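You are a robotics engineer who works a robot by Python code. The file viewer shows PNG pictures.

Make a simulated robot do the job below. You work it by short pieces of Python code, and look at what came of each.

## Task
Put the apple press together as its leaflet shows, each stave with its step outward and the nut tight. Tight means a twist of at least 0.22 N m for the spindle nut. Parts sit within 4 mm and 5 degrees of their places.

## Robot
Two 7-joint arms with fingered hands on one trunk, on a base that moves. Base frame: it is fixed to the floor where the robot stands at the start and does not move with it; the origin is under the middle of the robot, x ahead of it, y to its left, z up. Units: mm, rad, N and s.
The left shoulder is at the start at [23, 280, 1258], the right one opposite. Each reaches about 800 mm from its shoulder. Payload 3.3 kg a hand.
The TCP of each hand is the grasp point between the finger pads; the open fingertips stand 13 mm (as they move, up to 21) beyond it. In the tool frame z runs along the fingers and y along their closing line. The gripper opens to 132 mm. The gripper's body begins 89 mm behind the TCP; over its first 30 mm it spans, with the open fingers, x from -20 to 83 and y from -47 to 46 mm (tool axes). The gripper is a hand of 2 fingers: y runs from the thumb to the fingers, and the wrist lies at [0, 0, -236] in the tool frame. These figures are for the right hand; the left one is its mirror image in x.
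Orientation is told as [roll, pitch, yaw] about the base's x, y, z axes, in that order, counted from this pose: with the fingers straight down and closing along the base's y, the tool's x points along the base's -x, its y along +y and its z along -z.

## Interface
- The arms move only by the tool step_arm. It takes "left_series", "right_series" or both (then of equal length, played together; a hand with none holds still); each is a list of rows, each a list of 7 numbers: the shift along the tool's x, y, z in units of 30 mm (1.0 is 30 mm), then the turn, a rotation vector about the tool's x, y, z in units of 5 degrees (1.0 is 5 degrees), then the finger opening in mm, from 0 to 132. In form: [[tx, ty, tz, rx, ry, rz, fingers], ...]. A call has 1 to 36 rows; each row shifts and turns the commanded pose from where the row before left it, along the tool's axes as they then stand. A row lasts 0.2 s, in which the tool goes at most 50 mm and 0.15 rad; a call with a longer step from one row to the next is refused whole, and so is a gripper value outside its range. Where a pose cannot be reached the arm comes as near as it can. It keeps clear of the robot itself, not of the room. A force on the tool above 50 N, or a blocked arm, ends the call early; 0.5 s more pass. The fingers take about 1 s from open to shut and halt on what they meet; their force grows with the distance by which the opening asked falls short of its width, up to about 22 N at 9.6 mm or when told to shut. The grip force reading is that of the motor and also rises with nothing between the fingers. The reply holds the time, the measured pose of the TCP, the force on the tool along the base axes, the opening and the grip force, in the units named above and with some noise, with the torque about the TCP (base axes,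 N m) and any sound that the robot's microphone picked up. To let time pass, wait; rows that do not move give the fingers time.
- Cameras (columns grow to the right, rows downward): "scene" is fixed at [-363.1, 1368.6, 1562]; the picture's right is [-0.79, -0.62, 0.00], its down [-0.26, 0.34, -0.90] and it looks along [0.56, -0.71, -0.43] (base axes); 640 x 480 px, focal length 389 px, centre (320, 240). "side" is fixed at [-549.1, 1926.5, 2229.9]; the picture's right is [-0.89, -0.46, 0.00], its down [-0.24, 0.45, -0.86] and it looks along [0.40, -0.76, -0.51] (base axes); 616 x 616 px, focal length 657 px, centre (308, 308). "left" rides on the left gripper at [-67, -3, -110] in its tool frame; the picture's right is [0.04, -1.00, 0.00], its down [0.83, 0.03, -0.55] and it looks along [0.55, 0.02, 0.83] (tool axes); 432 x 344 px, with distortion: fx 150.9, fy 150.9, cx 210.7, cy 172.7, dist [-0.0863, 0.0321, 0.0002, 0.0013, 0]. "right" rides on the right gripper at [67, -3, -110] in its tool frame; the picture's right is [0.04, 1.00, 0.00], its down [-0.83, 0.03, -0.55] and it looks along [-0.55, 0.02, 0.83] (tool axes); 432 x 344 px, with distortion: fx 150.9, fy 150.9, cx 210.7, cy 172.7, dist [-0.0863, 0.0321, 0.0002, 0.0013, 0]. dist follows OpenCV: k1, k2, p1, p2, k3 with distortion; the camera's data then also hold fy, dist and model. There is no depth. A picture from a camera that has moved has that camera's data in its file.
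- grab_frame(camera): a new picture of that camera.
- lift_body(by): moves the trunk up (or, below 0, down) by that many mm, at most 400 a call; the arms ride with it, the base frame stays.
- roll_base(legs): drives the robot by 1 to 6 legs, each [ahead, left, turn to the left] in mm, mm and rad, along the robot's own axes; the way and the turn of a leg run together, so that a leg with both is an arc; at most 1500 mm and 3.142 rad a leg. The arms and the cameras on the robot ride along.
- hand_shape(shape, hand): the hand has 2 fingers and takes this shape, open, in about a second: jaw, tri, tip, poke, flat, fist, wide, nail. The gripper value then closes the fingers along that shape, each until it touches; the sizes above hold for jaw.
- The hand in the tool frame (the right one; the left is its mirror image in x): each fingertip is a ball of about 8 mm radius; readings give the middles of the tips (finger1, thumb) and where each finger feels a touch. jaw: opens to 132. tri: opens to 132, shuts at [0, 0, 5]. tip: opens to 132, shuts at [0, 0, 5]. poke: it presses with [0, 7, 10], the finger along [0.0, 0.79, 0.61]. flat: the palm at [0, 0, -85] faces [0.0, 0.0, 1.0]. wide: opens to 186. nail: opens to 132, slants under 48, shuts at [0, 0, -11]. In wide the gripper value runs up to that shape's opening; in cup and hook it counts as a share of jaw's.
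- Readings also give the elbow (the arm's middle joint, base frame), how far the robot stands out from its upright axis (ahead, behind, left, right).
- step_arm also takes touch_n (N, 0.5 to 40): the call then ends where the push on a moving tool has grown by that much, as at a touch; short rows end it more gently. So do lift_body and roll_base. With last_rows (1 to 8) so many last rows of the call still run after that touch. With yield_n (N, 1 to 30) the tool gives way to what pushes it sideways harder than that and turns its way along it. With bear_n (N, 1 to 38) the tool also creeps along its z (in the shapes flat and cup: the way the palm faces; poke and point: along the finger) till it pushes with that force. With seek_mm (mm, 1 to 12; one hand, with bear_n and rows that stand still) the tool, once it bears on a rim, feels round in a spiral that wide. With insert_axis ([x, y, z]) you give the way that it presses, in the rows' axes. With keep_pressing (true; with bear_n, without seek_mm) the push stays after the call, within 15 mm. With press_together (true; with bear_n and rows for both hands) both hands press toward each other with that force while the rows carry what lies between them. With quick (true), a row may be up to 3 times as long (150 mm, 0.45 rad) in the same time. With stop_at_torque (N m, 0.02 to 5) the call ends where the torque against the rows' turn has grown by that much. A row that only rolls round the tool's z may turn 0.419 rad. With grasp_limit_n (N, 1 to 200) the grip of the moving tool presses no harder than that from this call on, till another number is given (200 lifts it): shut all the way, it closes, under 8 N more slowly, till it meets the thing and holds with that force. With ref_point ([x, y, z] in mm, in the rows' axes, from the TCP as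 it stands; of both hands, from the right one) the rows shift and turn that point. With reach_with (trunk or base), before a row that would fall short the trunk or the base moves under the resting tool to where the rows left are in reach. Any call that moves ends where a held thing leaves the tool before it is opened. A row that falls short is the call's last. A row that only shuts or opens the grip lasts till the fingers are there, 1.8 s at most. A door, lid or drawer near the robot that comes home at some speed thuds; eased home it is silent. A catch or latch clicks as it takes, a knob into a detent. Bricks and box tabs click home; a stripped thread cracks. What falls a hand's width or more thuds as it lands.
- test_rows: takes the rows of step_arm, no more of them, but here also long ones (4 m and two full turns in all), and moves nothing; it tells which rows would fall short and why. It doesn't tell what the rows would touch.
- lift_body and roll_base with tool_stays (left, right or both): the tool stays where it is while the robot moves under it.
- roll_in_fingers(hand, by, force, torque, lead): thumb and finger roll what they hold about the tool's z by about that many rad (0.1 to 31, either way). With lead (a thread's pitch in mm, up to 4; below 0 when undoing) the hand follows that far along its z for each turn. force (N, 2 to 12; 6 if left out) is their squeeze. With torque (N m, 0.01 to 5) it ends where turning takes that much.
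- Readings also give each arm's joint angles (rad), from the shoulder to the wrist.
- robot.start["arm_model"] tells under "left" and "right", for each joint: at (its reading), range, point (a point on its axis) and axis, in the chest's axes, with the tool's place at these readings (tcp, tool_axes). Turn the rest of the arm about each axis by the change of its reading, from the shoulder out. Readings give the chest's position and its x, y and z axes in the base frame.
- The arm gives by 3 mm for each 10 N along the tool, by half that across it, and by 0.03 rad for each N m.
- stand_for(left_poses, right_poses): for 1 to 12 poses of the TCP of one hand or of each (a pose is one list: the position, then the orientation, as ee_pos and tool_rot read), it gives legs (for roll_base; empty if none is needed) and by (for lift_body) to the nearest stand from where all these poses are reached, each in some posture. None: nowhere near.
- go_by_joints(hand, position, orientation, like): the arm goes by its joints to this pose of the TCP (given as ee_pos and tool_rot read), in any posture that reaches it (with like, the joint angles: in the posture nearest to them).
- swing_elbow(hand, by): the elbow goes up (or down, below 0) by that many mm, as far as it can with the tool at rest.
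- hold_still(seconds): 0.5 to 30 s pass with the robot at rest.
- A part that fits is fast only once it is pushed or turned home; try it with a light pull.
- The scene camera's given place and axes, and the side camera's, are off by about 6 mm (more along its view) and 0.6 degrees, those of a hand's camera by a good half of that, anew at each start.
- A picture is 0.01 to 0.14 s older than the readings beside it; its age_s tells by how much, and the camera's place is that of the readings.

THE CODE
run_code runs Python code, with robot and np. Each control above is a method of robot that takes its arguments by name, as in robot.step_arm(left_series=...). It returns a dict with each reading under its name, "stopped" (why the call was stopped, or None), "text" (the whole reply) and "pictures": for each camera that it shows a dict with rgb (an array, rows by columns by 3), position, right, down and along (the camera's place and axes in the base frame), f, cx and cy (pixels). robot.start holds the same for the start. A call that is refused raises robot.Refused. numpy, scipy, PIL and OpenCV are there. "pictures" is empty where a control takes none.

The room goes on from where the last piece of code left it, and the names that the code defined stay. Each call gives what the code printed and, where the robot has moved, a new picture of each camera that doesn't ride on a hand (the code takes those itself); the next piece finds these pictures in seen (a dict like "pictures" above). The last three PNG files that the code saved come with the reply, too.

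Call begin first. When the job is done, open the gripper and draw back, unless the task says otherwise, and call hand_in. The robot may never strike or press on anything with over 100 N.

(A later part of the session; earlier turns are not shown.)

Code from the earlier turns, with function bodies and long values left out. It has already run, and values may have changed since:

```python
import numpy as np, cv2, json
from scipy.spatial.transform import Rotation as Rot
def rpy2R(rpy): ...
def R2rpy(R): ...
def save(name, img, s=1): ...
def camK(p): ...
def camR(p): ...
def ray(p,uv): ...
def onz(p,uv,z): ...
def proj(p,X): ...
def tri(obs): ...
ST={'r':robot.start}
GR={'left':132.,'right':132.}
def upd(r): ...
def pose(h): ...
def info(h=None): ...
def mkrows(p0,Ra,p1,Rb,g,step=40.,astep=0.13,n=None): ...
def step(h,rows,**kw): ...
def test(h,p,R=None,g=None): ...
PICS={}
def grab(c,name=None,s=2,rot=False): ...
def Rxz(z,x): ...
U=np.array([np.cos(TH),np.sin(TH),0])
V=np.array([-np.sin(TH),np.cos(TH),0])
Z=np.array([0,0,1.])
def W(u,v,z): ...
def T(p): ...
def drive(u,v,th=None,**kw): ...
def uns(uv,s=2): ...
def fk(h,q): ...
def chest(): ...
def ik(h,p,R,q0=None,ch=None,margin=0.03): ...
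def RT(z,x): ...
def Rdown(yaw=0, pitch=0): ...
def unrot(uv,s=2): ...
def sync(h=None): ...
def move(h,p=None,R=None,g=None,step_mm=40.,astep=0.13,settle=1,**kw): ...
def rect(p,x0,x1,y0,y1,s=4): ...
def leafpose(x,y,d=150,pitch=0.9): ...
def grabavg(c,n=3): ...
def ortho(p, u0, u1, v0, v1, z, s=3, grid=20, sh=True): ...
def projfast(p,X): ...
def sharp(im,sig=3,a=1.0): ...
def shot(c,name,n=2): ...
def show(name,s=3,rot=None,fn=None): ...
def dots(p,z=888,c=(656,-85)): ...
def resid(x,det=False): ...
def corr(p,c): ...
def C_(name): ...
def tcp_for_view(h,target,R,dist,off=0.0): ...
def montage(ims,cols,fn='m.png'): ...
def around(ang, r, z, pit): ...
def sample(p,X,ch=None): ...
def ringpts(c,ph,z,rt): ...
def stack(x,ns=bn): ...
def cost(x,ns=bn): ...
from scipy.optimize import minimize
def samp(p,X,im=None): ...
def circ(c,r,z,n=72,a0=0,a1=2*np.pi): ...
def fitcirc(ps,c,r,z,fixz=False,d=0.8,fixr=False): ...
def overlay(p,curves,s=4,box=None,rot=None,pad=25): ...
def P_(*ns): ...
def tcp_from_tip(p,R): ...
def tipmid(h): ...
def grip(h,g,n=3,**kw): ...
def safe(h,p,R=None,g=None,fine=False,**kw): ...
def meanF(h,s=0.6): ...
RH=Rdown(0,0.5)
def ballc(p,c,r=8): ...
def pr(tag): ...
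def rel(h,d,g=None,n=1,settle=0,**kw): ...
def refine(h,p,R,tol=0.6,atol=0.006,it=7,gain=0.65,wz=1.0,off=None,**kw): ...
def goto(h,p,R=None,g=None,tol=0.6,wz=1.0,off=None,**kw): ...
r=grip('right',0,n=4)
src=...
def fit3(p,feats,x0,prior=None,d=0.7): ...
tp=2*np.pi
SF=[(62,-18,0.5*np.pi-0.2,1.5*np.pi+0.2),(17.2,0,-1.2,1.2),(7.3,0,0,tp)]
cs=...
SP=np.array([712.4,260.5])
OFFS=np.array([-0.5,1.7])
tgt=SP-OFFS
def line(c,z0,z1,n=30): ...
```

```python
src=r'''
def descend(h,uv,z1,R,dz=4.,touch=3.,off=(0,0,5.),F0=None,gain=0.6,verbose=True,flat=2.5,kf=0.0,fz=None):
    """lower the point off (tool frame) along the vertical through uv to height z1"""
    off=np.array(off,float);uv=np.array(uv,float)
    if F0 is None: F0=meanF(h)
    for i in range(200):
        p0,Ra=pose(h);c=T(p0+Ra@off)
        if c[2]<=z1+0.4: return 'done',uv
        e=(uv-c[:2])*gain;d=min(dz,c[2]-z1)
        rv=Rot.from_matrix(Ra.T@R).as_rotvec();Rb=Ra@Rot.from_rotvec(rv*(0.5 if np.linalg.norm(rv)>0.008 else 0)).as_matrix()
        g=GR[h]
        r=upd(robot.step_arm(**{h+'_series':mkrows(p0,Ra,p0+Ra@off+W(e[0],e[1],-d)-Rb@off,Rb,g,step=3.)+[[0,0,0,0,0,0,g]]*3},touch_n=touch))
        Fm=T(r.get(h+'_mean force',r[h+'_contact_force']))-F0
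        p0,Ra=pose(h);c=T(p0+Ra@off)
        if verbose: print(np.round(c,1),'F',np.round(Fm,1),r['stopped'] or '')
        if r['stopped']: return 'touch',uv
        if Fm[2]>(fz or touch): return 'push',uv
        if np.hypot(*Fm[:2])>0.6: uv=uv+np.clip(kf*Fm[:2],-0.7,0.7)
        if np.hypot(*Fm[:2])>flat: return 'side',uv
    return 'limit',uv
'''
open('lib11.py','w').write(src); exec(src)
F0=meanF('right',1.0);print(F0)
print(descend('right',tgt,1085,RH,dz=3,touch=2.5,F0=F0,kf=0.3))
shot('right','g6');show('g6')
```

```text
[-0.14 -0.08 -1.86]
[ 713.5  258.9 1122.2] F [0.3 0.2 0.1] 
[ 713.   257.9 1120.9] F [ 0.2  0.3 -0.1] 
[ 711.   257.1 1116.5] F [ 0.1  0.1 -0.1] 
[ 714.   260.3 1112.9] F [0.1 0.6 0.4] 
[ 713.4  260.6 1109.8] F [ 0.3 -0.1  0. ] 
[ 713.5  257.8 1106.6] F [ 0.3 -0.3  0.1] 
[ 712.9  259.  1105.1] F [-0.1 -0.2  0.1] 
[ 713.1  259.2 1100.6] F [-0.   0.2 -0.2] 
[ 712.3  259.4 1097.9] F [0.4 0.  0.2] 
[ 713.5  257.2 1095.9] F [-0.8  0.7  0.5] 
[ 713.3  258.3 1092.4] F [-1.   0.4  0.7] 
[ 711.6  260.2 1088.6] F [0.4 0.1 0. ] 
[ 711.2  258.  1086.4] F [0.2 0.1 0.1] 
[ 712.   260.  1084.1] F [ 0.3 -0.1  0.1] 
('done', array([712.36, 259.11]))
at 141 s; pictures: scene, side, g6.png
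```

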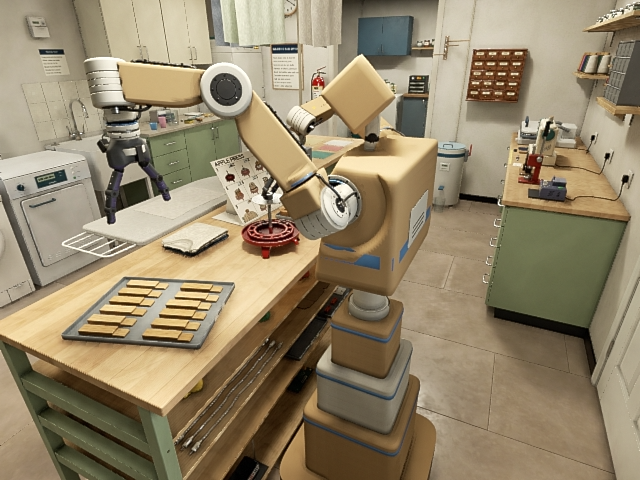

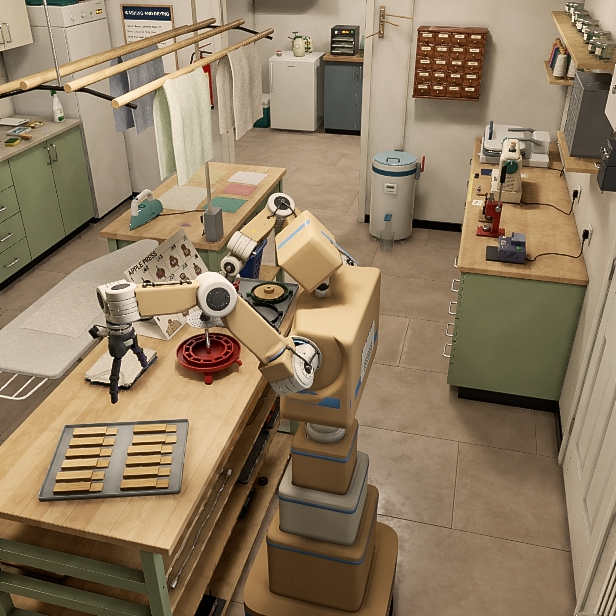

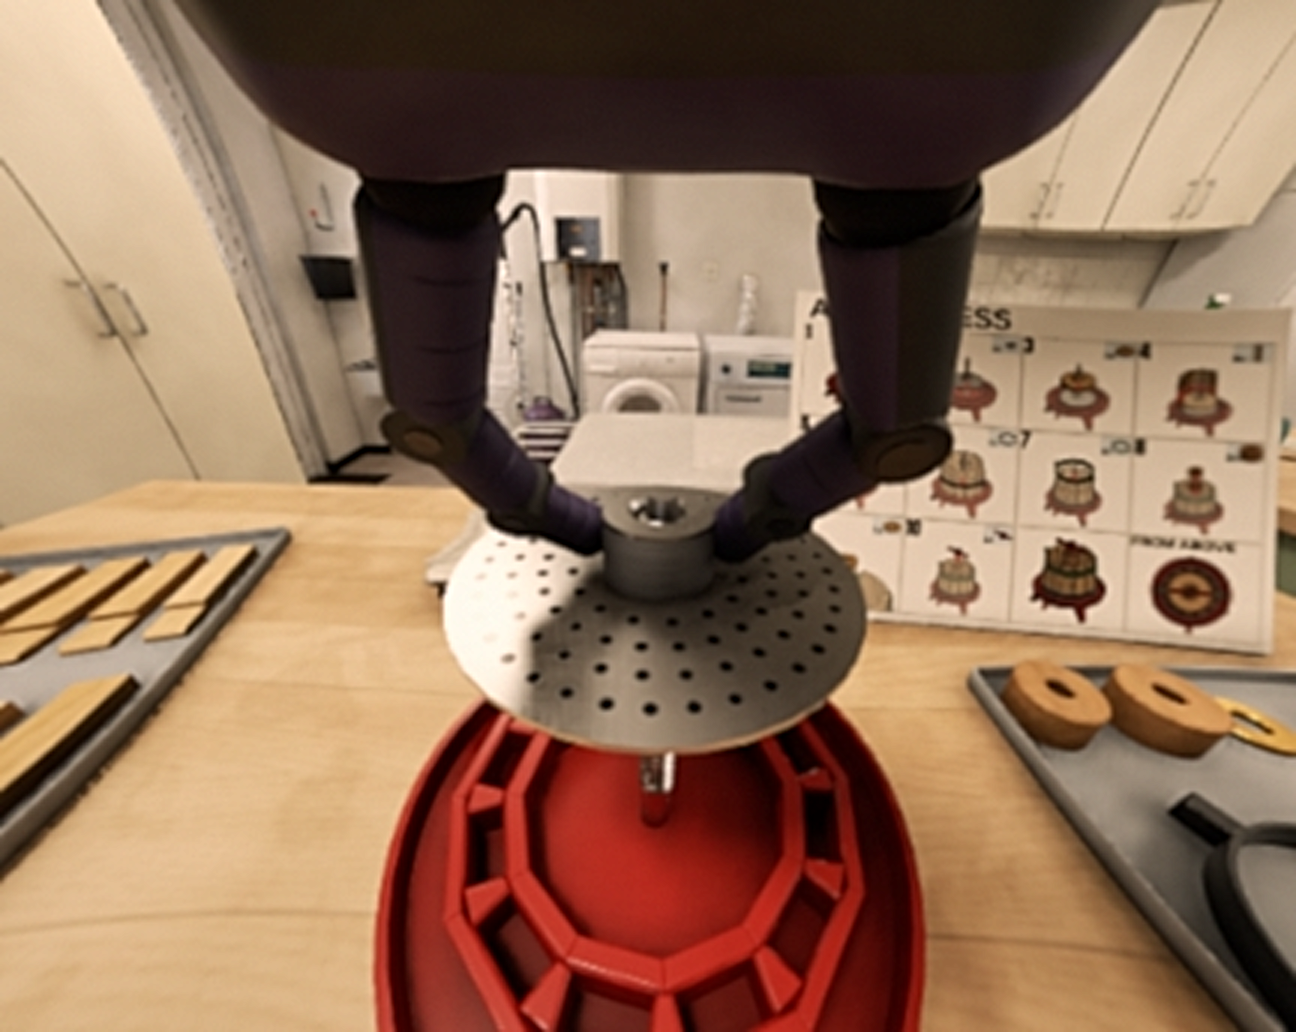

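```python
res=descend('right',[712.2,259.2],975,RH,dz=9,touch=3.5,F0=F0,kf=0.3,gain=0.4);print(res)
if res[0]=='done':
    print(descend('right',res[1],955,RH,dz=2.5,touch=2.5,F0=F0,kf=0.3,gain=0.4))
shot('right','g7');show('g7')
```

```text
[ 712.5  258.  1076.3] F [-0.2  0.3  0.2] 
[ 712.9  259.9 1066.2] F [-0.3 -0.5  0.5] 
[ 712.5  258.4 1058.2] F [0.2 0.5 0.6] 
[ 713.1  257.8 1048.9] F [-1.   0.1  0.2] 
[ 713.1  259.9 1041.4] F [-0.2  0.1  0.4] 
[ 712.5  259.8 1031.1] F [-0.5 -1.2  0.7] 
[ 711.8  261.2 1021.8] F [0.9 0.  0.2] 
[ 711.5  258.6 1012.8] F [ 0.4 -0.1 -0.1] 
[ 712.2  259.  1002.9] F [0.4 0.1 0.1] 
[712.3 257.9 995.3] F [ 0.3  0.4 -0. ] 
[712.2 257.9 985.6] F [-0.  -0.4  0.1] 
[714.6 258.9 976.7] F [ 0.5 -0.2 -0.1] 
[712.3 257.  973.5] F [ 0.4 -0.1  0.4] 
('done', array([712.03, 258.87]))
[710.6 258.2 971.8] F [ 0.6 -0.2  0. ] 
[711.2 258.7 970. ] F [-0.   0.1  0.3] 
[712.6 260.3 965.7] F [-0.  -0.7  0.1] 
[711.3 259.3 963.6] F [0.2 0.3 0. ] 
[711.7 261.2 964.1] F [0.2 0.6 0.4] stopped in row 2 (right hand): the force on the tool changed by as much as was asked; the commanded pose now lies on the row's line, as far along as the tool got
('touch', array([712.2 , 258.63]))
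at 166 s; pictures: scene, side, g7.png
```

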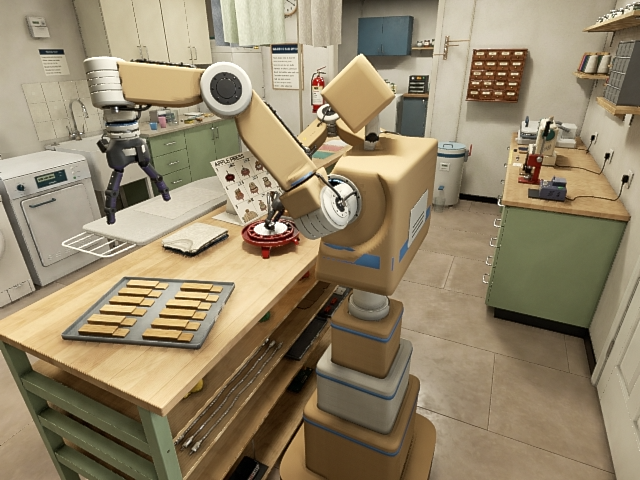

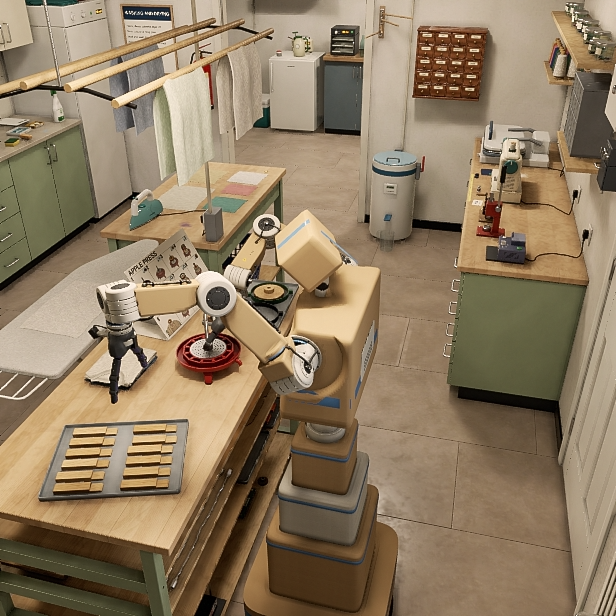

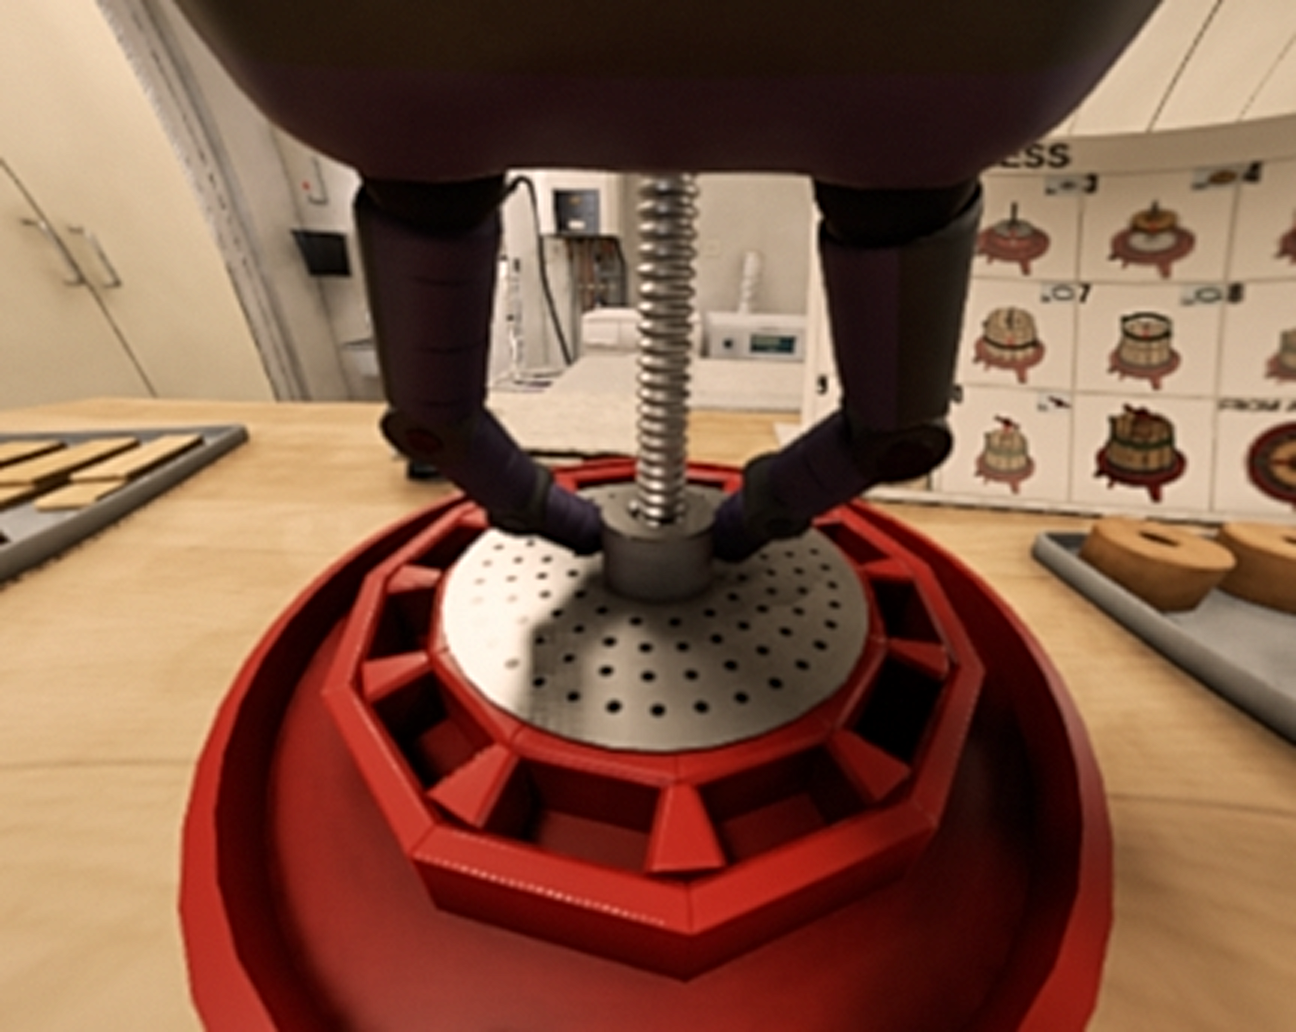

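```python
grip('right',45,n=2);grip('right',64,n=2)
p,R=pose('right')
move('right',p+W(-45,0,45),RH,step_mm=15)
move('right',p+W(-85,0,60),RH,settle=3)
shot('right','g8');show('g8')
print(fitcirc(P_('g8'),SP,62,953,fixr=True),fitcirc(P_('g8'),SP,17,971,fixr=True))
safe('right',W(610,100,1030),RH)
print(test('right',tcp_from_tip(W(664,-265.5,910),RH),RH))
drive(242,330)
PL=np.array([664.0,-265.4])
safe('right',tcp_from_tip(W(PL[0],PL[1],960),RH),RH,g=70,fine=True);pr('hover')
shot('right','g9')
print(fitcirc(P_('g9'),PL,62,900.7,fixz=True),fitcirc(P_('g9'),PL,21.7,918.3,fixz=True),fitcirc(P_('g9'),PL,7.3,918.3,fixz=True))
save('m.png',overlay(C_('g9'),[circ(PL,62,900.7),circ(PL,21.7,918.3)],5))
```

```text
right width 46.3 gf 0.1 F [1.0, -0.4, -0.4] tips [[-0.7, 31.1, 5.2], [-0.5, -31.0, 5.2]] []
right width 62.8 gf 0.1 F [-0.3, 0.3, -1.0] tips [[0.5, 39.2, 4.8], [0.3, -38.9, 5.0]] []
[707.79 260.69  62.   958.41] [720.79 259.38  17.   966.03]
every row is in reach
right fingertips at the last pose, as now bent (base frame): [[697.0, -80.0, 912.0], [714.0, -158.0, 912.0]]
base uv [241.06 331.3 ] 0.218 None
hover 181.2 [ 663.64 -266.72  959.41] [0.003, -0.5, 0.217] [ 248.32  329.4  1257.4 ]
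[ 662.98 -264.2    62.74  900.7 ] [ 662.73 -264.59   22.1   918.3 ] [ 663.01 -264.46    7.24  918.3 ]
at 181 s; pictures: scene, side, g8.png, m.png
```

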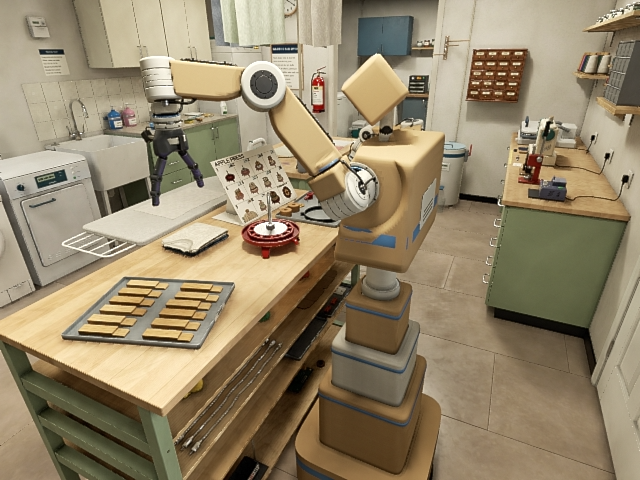

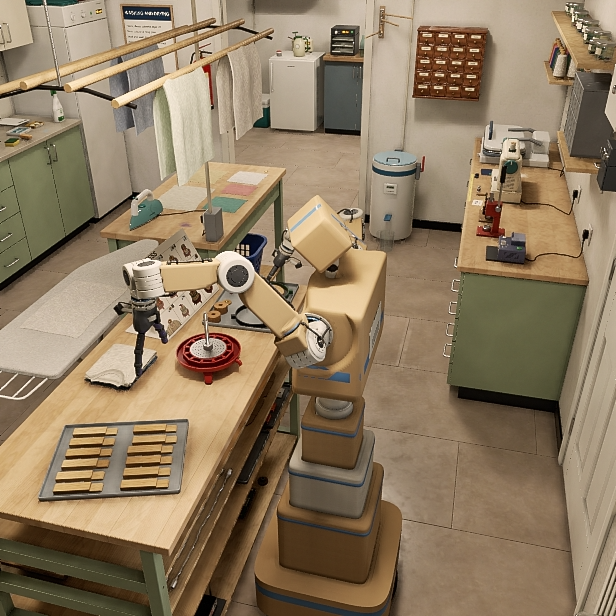

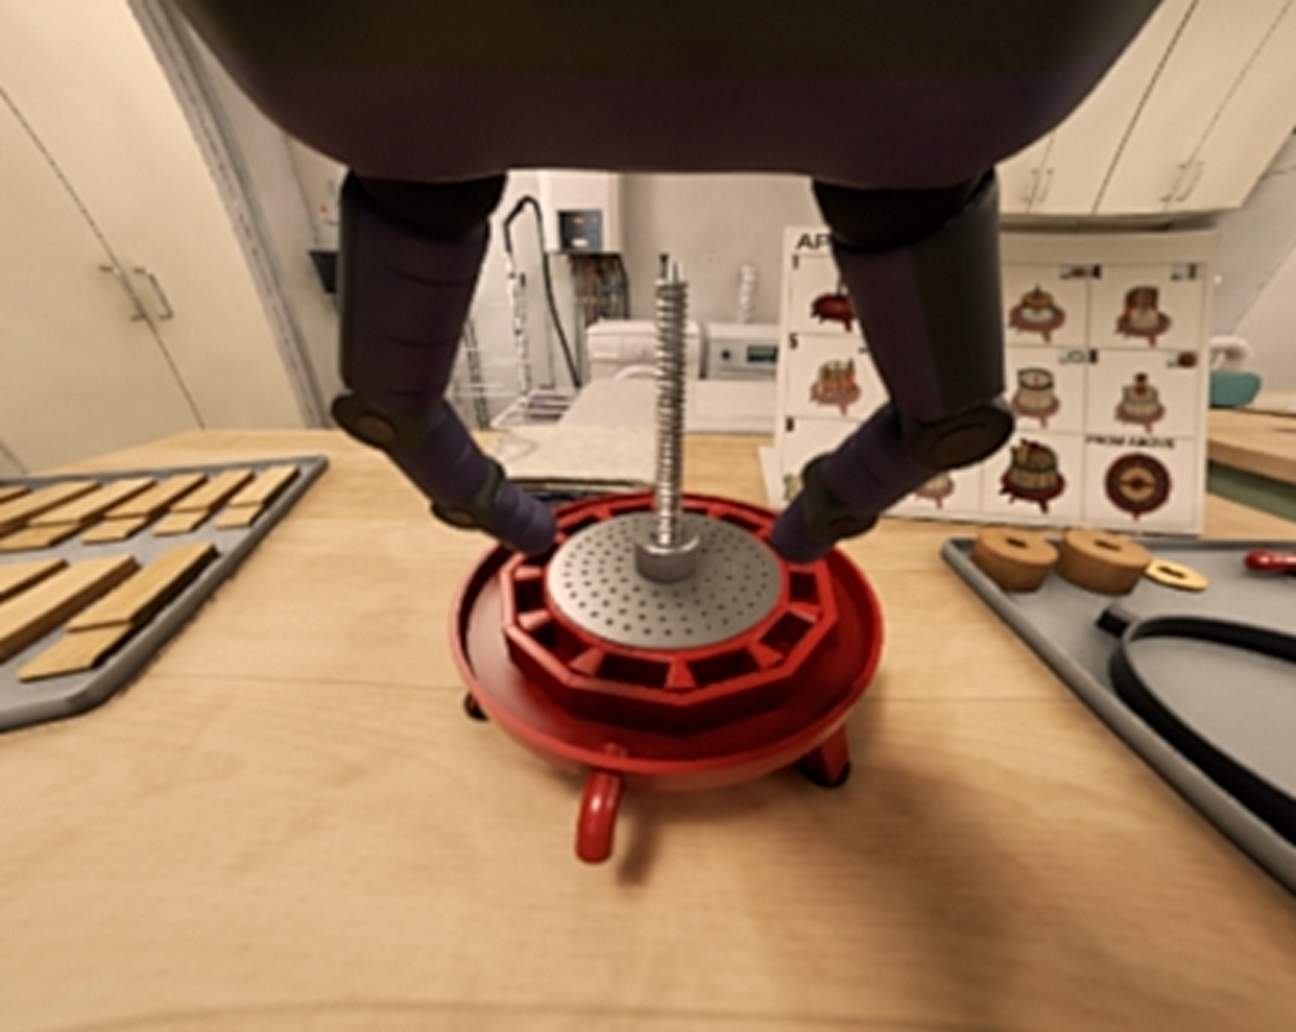

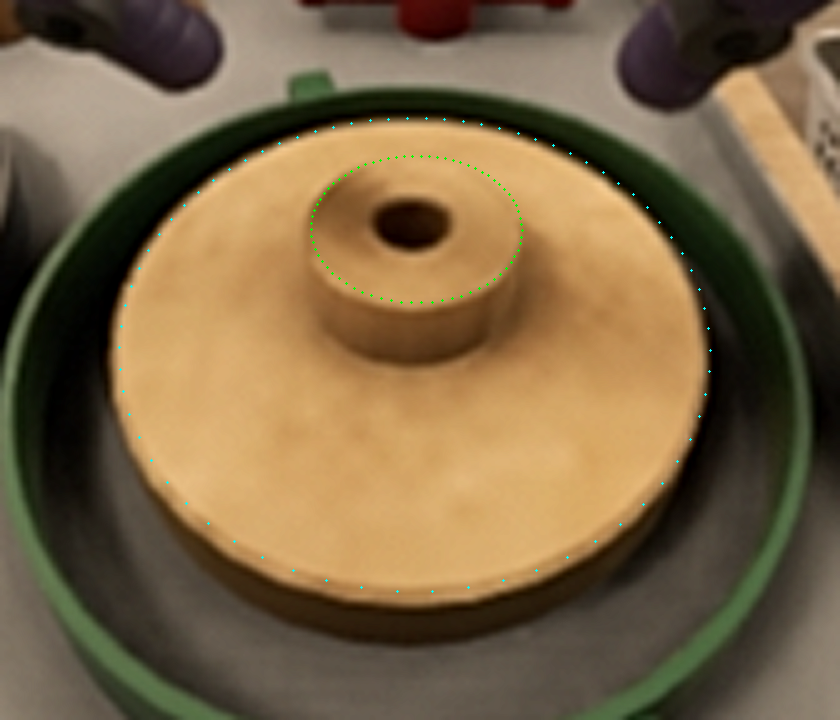

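```python
PL=np.array([663.5,-264.8])
goto('right',tcp_from_tip(W(PL[0],PL[1],925),RH),RH);pr('a')
goto('right',tcp_from_tip(W(PL[0],PL[1],910.8),RH),RH,step_mm=8);pr('b')
r=grip('right',0,n=4);pr('c')
shot('right','p1');zg=T(tipmid('right'))
rel('right',(0,0,12),n=3);rel('right',(0,0,50),n=4,settle=2)
print(meanF('right'),ST['r']['right_fingertips'],ST['r'].get('right_touch'))
shot('right','p2')
PF=[(62.3,-17.6,0.5*np.pi-0.2,0.8*np.pi),(62.3,-17.6,1.2*np.pi,1.5*np.pi+0.2),(22,0,-1.2,1.2),(7.3,0,0,tp)]
for n in ['p1','p2']:
    p,R=PICS[n]['tool'];tm=T(p+R@[0,0,5.])
    x,cs=fit3(C_(n),PF,np.r_[tm+[0,0,918.3-zg[2]],0,0],prior=np.array([2,2,0.3,1,1]));print(n,x[:3]-tm,x[3:]/60)
montage([overlay(C_(n),cs if n=='p2' else [],4,box=[110,60,320,210]) for n in ['p1','p2']],2)
```

```text
SHORT [ 3.1   2.23 -1.69] 0.004
a 186.4 [ 662.77 -265.12  924.41] [-0.003, -0.501, 0.219] [ 248.32  329.4  1257.4 ]
b 191.2 [ 663.97 -264.65  910.7 ] [0.002, -0.495, 0.216] [ 247.15  331.09 1256.2 ]
right width 61.4 gf 0.1 F [0.6, -0.9, 16.2] tips [[-0.2, 45.0, 4.5], [0.2, -34.5, 4.7]] [('right_touch', [[5.0, 45.5, 12.6], [4.8, -38.2, 13.7]])]
c 192.5 [ 663.01 -266.42  911.41] [-0.008, -0.501, 0.219] [ 247.19  330.78 1256.2 ]
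[-0.15  0.02 -1.69] [[-0.2, 34.3, 4.4], [-0.2, -18.2, 3.1]] [[0.3, 30.1, 4.7], [-1.0, -13.0, 4.0]]
p1 [-1.02 -0.71  9.  ] [ 0.01 -0.02]
p2 [-1.59  7.59  6.65] [-0.02 -0.03]
at 196 s; pictures: scene, side, m.png
```

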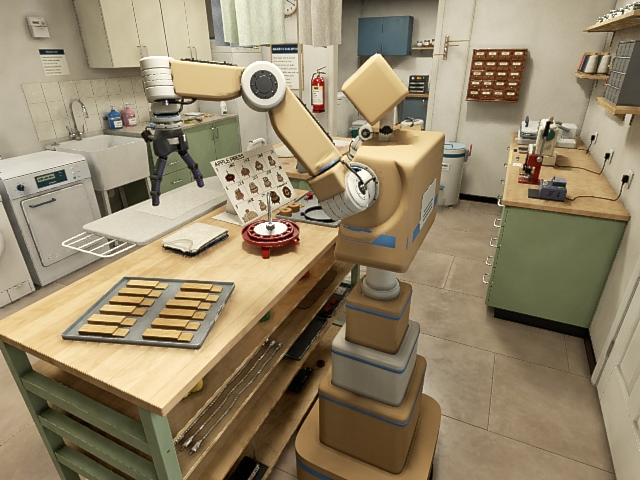

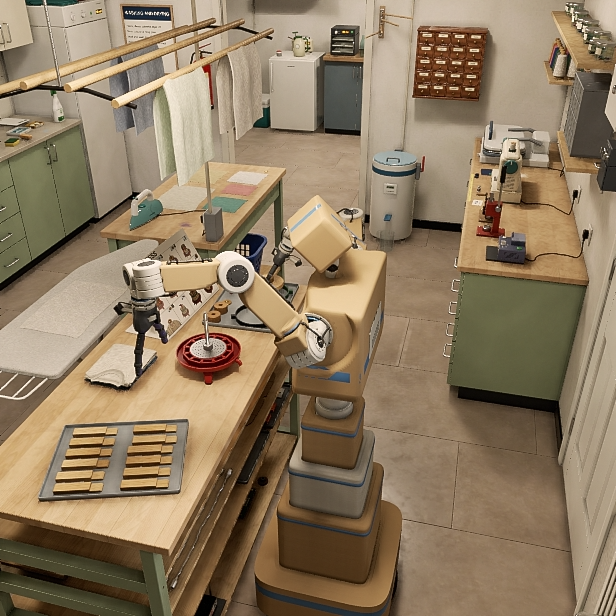

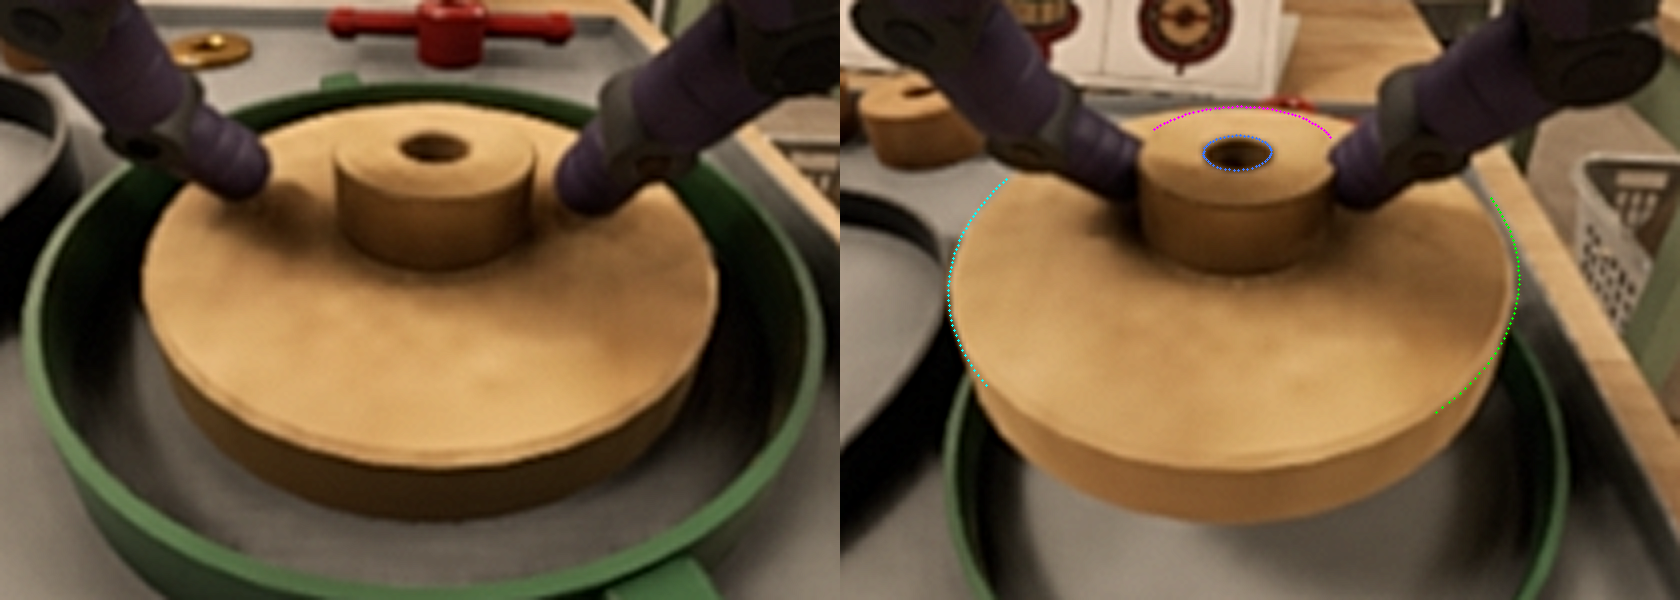

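```python
info('right')
PF=[(62.3,-18.5,0.5*np.pi-0.2,0.65*np.pi),(62.3,-18.5,1.35*np.pi,1.5*np.pi+0.2),(62,-33.6,0.8*np.pi,1.2*np.pi),(62,-18.8,0.8*np.pi,1.2*np.pi),(22,0,0.6*np.pi,1.4*np.pi),(22,-17.6,0.7*np.pi,1.3*np.pi),(7.3,0,0,tp)]
safe('right',tcp_from_tip(W(660,-150,1050),RH),RH,settle=3)
shot('right','p3');out=[]
for n in ['g9','p1','p2','p3']:
    p,R=PICS[n]['tool'];tm=T(p+R@[0,0,5.])
    x0=np.r_[tm+[-1,7.6,6.7],0,0] if n in('p2','p3') else np.r_[PL,918.3,0,0]
    x,cs=fit3(C_(n),PF,x0,prior=np.array([3,3,3,5,5]));print(n,x[:3],x[:3]-tm,np.round(x[3:]/60*1000));out.append(overlay(C_(n),cs,4,box=[110,50,320,210]))
montage(out,2);print(ST['r']['right_fingertips'],ST['r'].get('right_touch'))
```

```text
right pos [701.4, -119.0, 972.2] rot [-0.019, -0.487, 0.226] F [-0.1, -0.6, -2.4] M [0.01, 0.02, -0.01] w 40.5 gf 21.6 q [1.963, 1.503, -2.042, 1.534, -0.993, -0.007, 0.031]
t 195.6 base [164.5, 375.5, 0.218] chest [172.6, 374.9, 1256.2] stopped None
g9 [ 662.02 -264.6   919.82] [ -1.62   2.12 -39.6 ] [ 13. -28.]
p1 [ 661.79 -267.05  921.13] [-1.21 -0.63  9.72] [ 9. -6.]
p2 [ 660.99 -259.05  974.6 ] [-1.06  7.32  6.82] [-10.   4.]
p3 [ 658.68 -141.68 1055.14] [-1.92  9.03  7.13] [21.  5.]
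[[-0.2, 34.3, 4.4], [-0.2, -18.2, 3.1]] [[1.5, 30.8, 4.6], [-1.2, -12.8, 3.7]]
at 197 s; pictures: scene, side, m.png
```

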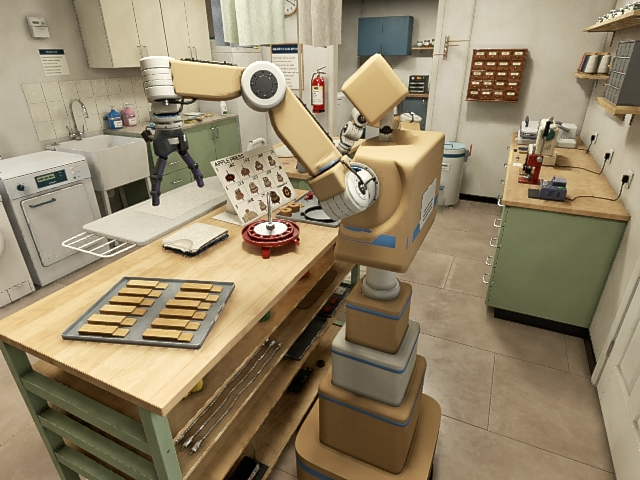

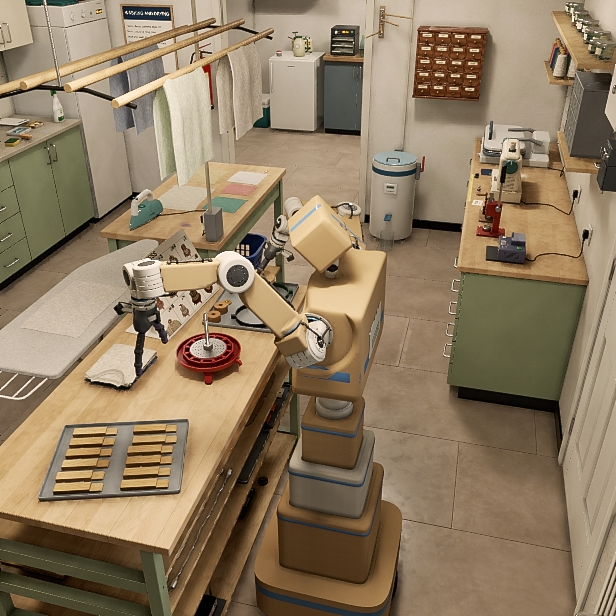

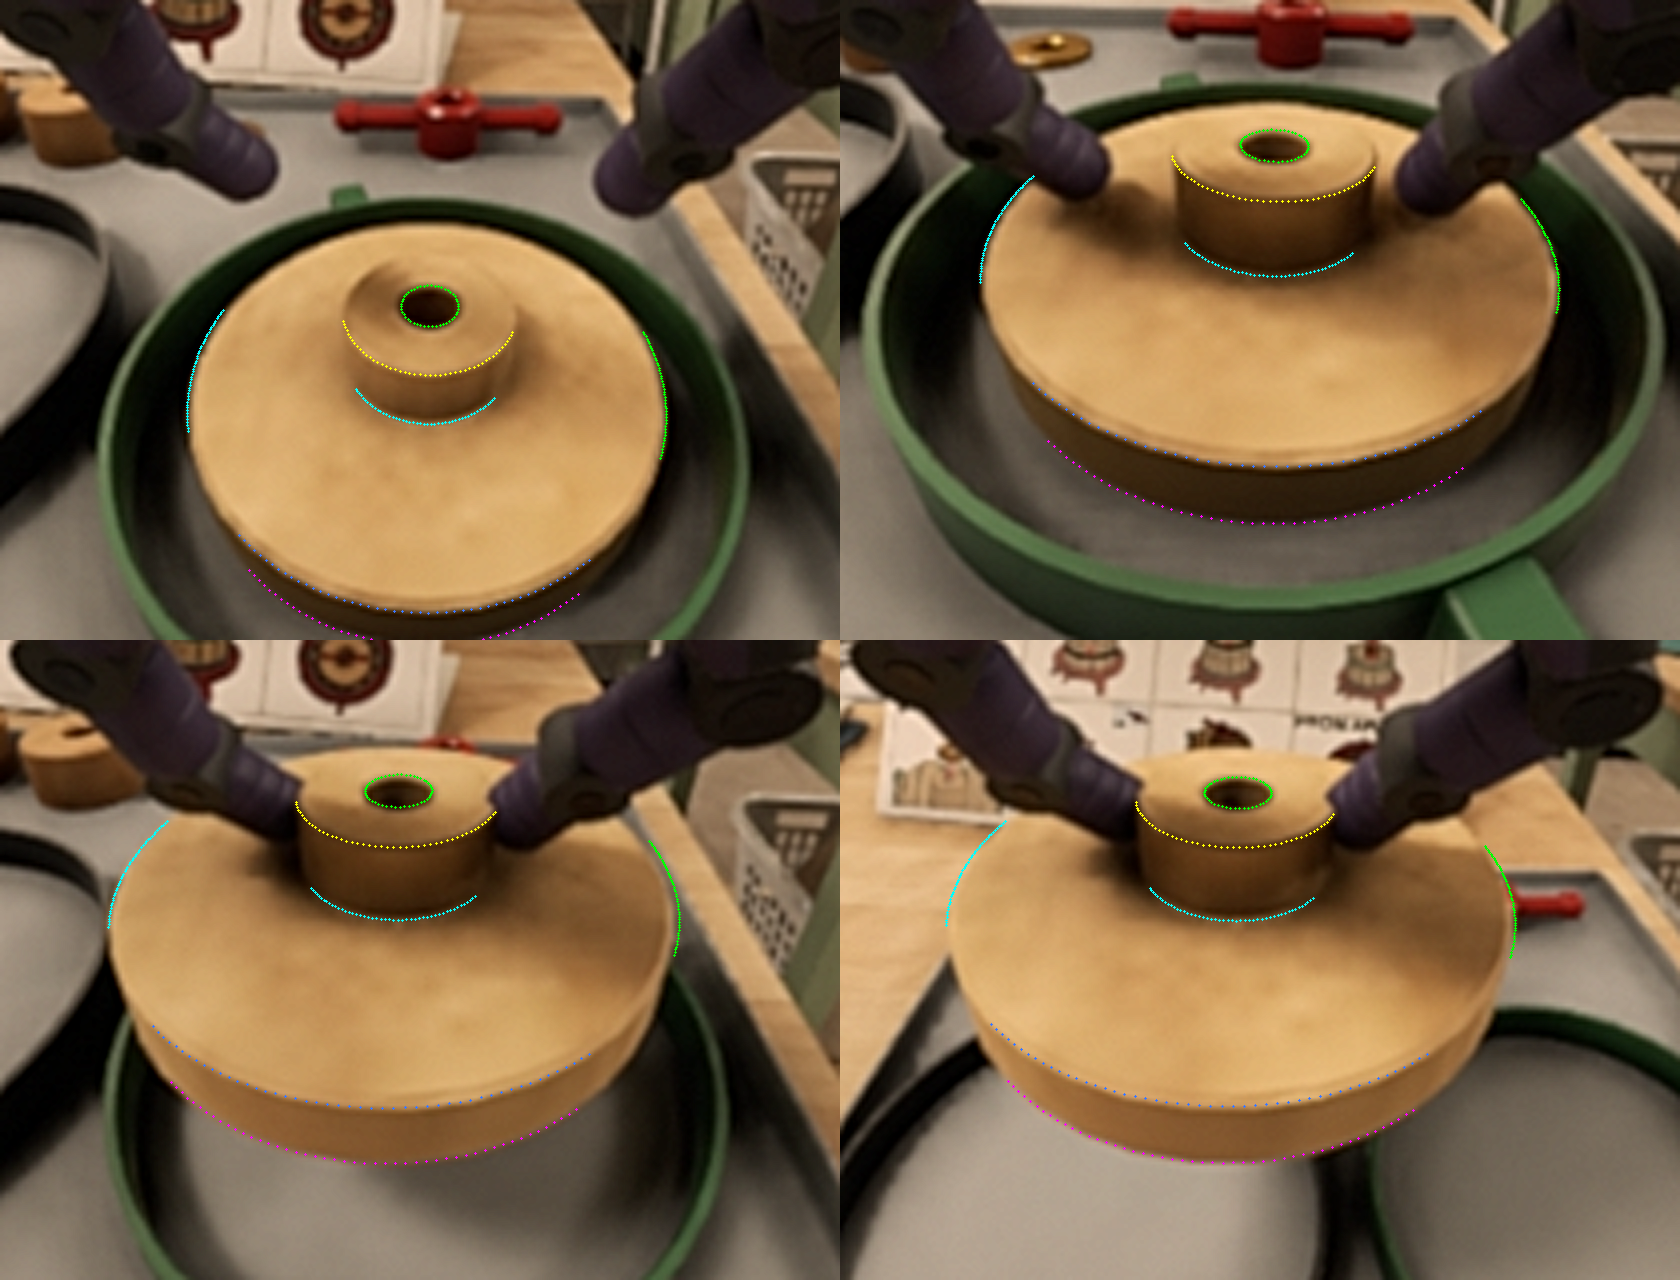

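```python
tgt=SP-np.array([-0.2,8.2])
safe('right',tcp_from_tip(W(680,-50,1145),RH),RH)
drive(242,440)
safe('right',tcp_from_tip(W(tgt[0],tgt[1],1140),RH),RH,fine=True);pr('above')
shot('right','p4')
p,R=PICS['p4']['tool'];tm=T(p+R@[0,0,5.])
x,cs=fit3(C_('p4'),PF,np.r_[tm+[-1,8,6.7],0,0],prior=np.array([3,3,3,5,5]));print(x[:3],x[:3]-tm,np.round(x[3:]/60*1000))
F0=meanF('right',1.0);print(F0)
res=descend('right',tgt,1085,RH,dz=3.5,touch=2.5,F0=F0,kf=0.3,gain=0.45);print(res)
shot('right','p5');show('p5')
```

```text
SHORT [-5.09  2.53 -0.59] 0.007
base uv [242.79 441.58] 0.221 None
above 206.5 [ 713.39  254.37 1141.42] [-0.006, -0.503, 0.222] [ 250.35  441.05 1258.4 ]
[ 711.38  262.08 1147.91] [-2.02  7.71  6.49] [37. -1.]
[-0.26  0.21 -1.62]
[ 711.4  251.9 1138.1] F [ 0.4 -0.8 -0.2] 
[ 714.4  252.3 1134. ] F [ 0.4 -0.5 -0. ] 
[ 711.5  253.2 1130.2] F [ 0.2 -0.3  0.2] 
[ 713.   251.1 1127.1] F [ 0.  -0.1 -0. ] 
[ 712.6  252.4 1123.3] F [ 0.4 -0.6  0.1] 
[ 711.7  251.4 1119.7] F [-0.3  0.2  0. ] 
[ 711.5  251.5 1116.6] F [ 0.2 -0.2 -0.1] 
[ 714.2  251.7 1110.7] F [-0.7  0.   0.5] 
[ 714.   251.3 1108.4] F [-1.2 -0.2  0.4] 
[ 711.7  253.9 1104.7] F [ 0.4 -0.4 -0.3] 
[ 712.8  249.9 1102.1] F [-0.1 -0.  -0.3] 
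[ 713.   251.5 1098.4] F [-0.9 -0.2  0.5] 
[ 713.4  252.6 1093.4] F [ 0.1 -0.4  0.2] 
[ 712.3  251.8 1092. ] F [ 0.3 -0.6 -0.2] 
[ 709.6  251.3 1087.3] F [ 0.4  0.  -0.4] 
[ 711.3  252.1 1084.5] F [ 0.2 -0.3 -0.4] 
('done', array([712.33, 251.28]))
at 227 s; pictures: scene, side, p5.png
```

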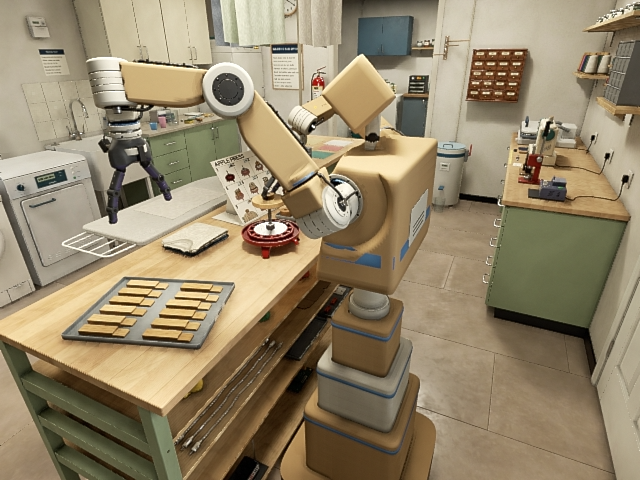

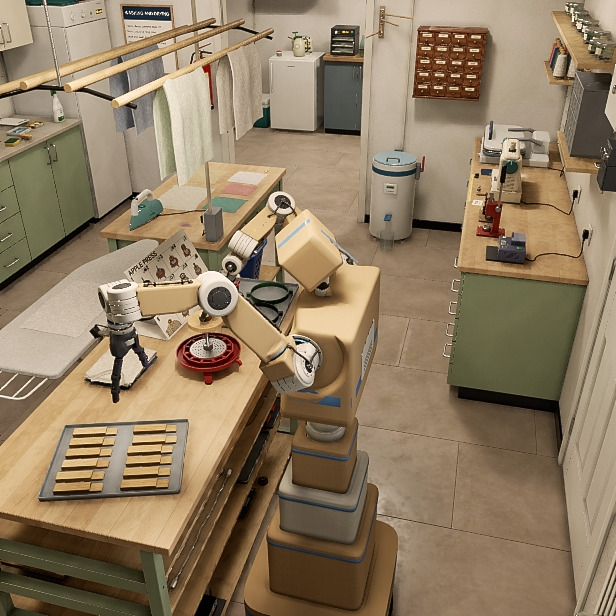

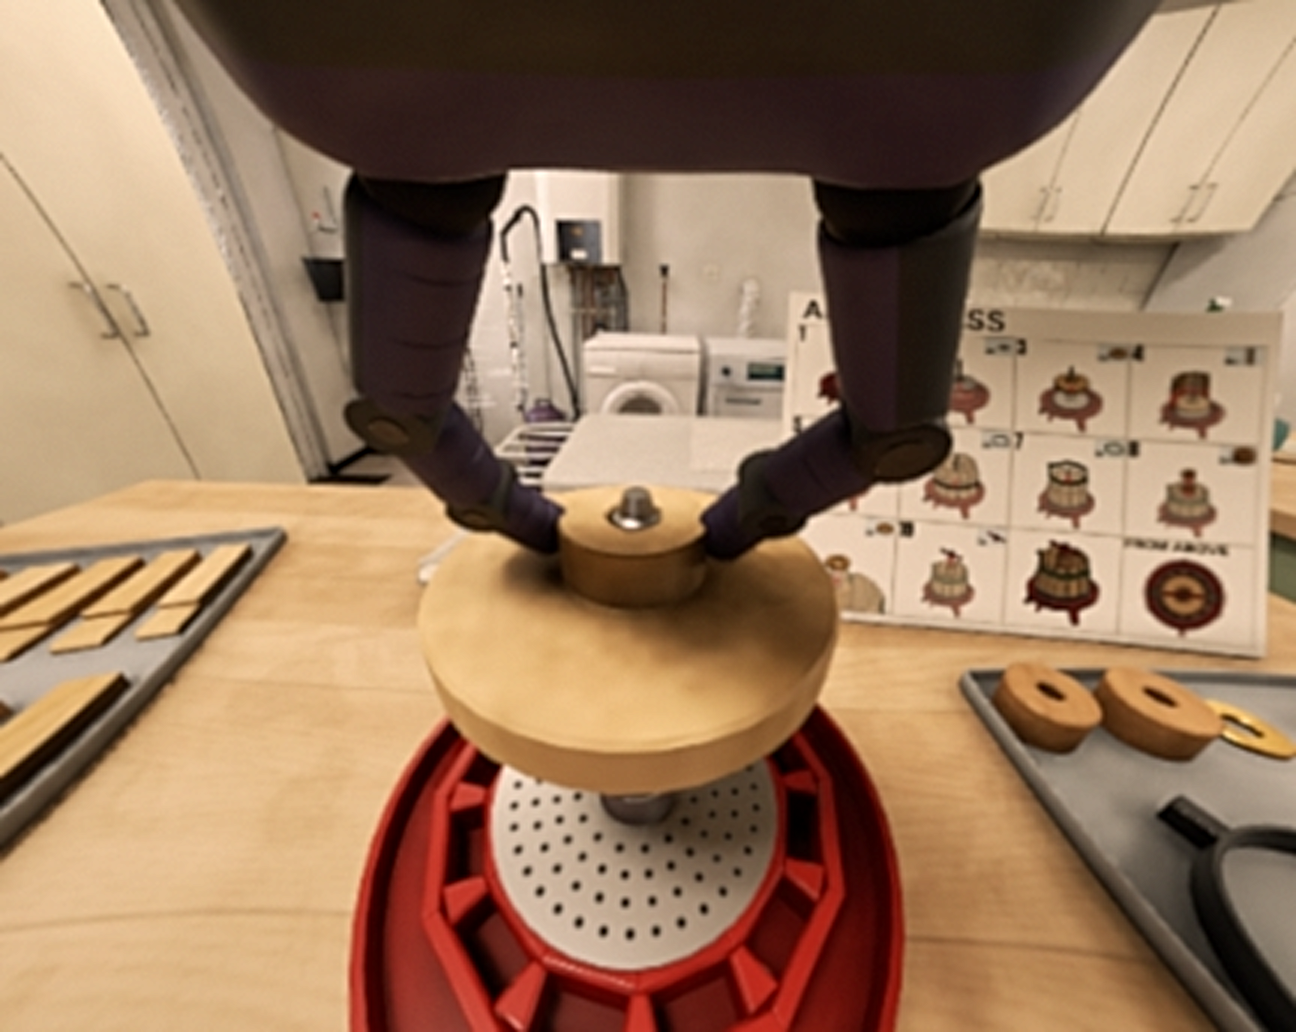

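```python
res=descend('right',[712.0,251.8],1008,RH,dz=10,touch=3.5,F0=F0,kf=0.3,gain=0.4);print(res)
if res[0]=='done':
    res=descend('right',res[1],990,RH,dz=2.5,touch=2.5,F0=F0,kf=0.3,gain=0.4);print(res)
    z=T(tipmid('right'))[2]
    if 993<z<1002:
        grip('right',50,n=2);grip('right',62,n=1);grip('right',74,n=1)
        p,R=pose('right')
        move('right',p+W(-30,0,35),RH,step_mm=12)
        move('right',p+W(-95,0,50),RH,settle=3)
shot('right','p6');show('p6')
```

```text
[ 713.   251.6 1076.9] F [ 0.2 -0.1 -0.2] 
[ 712.2  250.8 1066.4] F [-0.  -0.3 -0.2] 
[ 712.8  251.5 1055.9] F [-0.  -0.6 -0.3] 
[ 711.   250.2 1046.3] F [ 0.2 -0.3  0.2] 
[ 711.6  251.3 1034.9] F [ 0.1 -0.4 -0.1] 
[ 713.2  252.2 1025.2] F [-0.4 -0.7  0. ] 
[ 712.8  252.1 1014. ] F [ 0.1 -0.6  0.2] 
[ 712.1  252.5 1009. ] F [ 0.3 -0.3  0. ] 
[ 711.3  251.3 1009.9] F [ 0.7  0.2 -0.1] 
[ 710.6  250.7 1006.9] F [ 0.5 -0.1 -0.3] 
('done', array([712.11, 251.29]))
[ 710.3  252.4 1003.4] F [ 0.5 -0.1  0.2] 
[ 710.8  251.4 1000.9] F [-0.3 -0.4  1.6] 
[ 711.2  251.1 1000.9] F [0.8 0.5 1.1] stopped in row 2 (right hand): the force on the tool changed by as much as was asked; the commanded pose now lies on the row's line, as far along as the tool got
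('touch', array([712.11, 251.29]))
right width 51.8 gf 0.0 F [0.6, 2.5, 0.8] tips [[0.0, 34.7, 5.2], [0.3, -32.8, 5.4]] [('right_touch', [[1.1, 28.5, 5.1], None])]
right width 60.7 gf 0.0 F [0.1, 0.3, 0.8] tips [[0.0, 38.2, 4.7], [-0.4, -39.3, 4.7]] []
right width 73.3 gf 0.0 F [0.1, 0.1, -0.6] tips [[-0.7, 45.0, 5.9], [-0.4, -45.4, 4.5]] []
at 249 s; pictures: scene, side, p6.png
```

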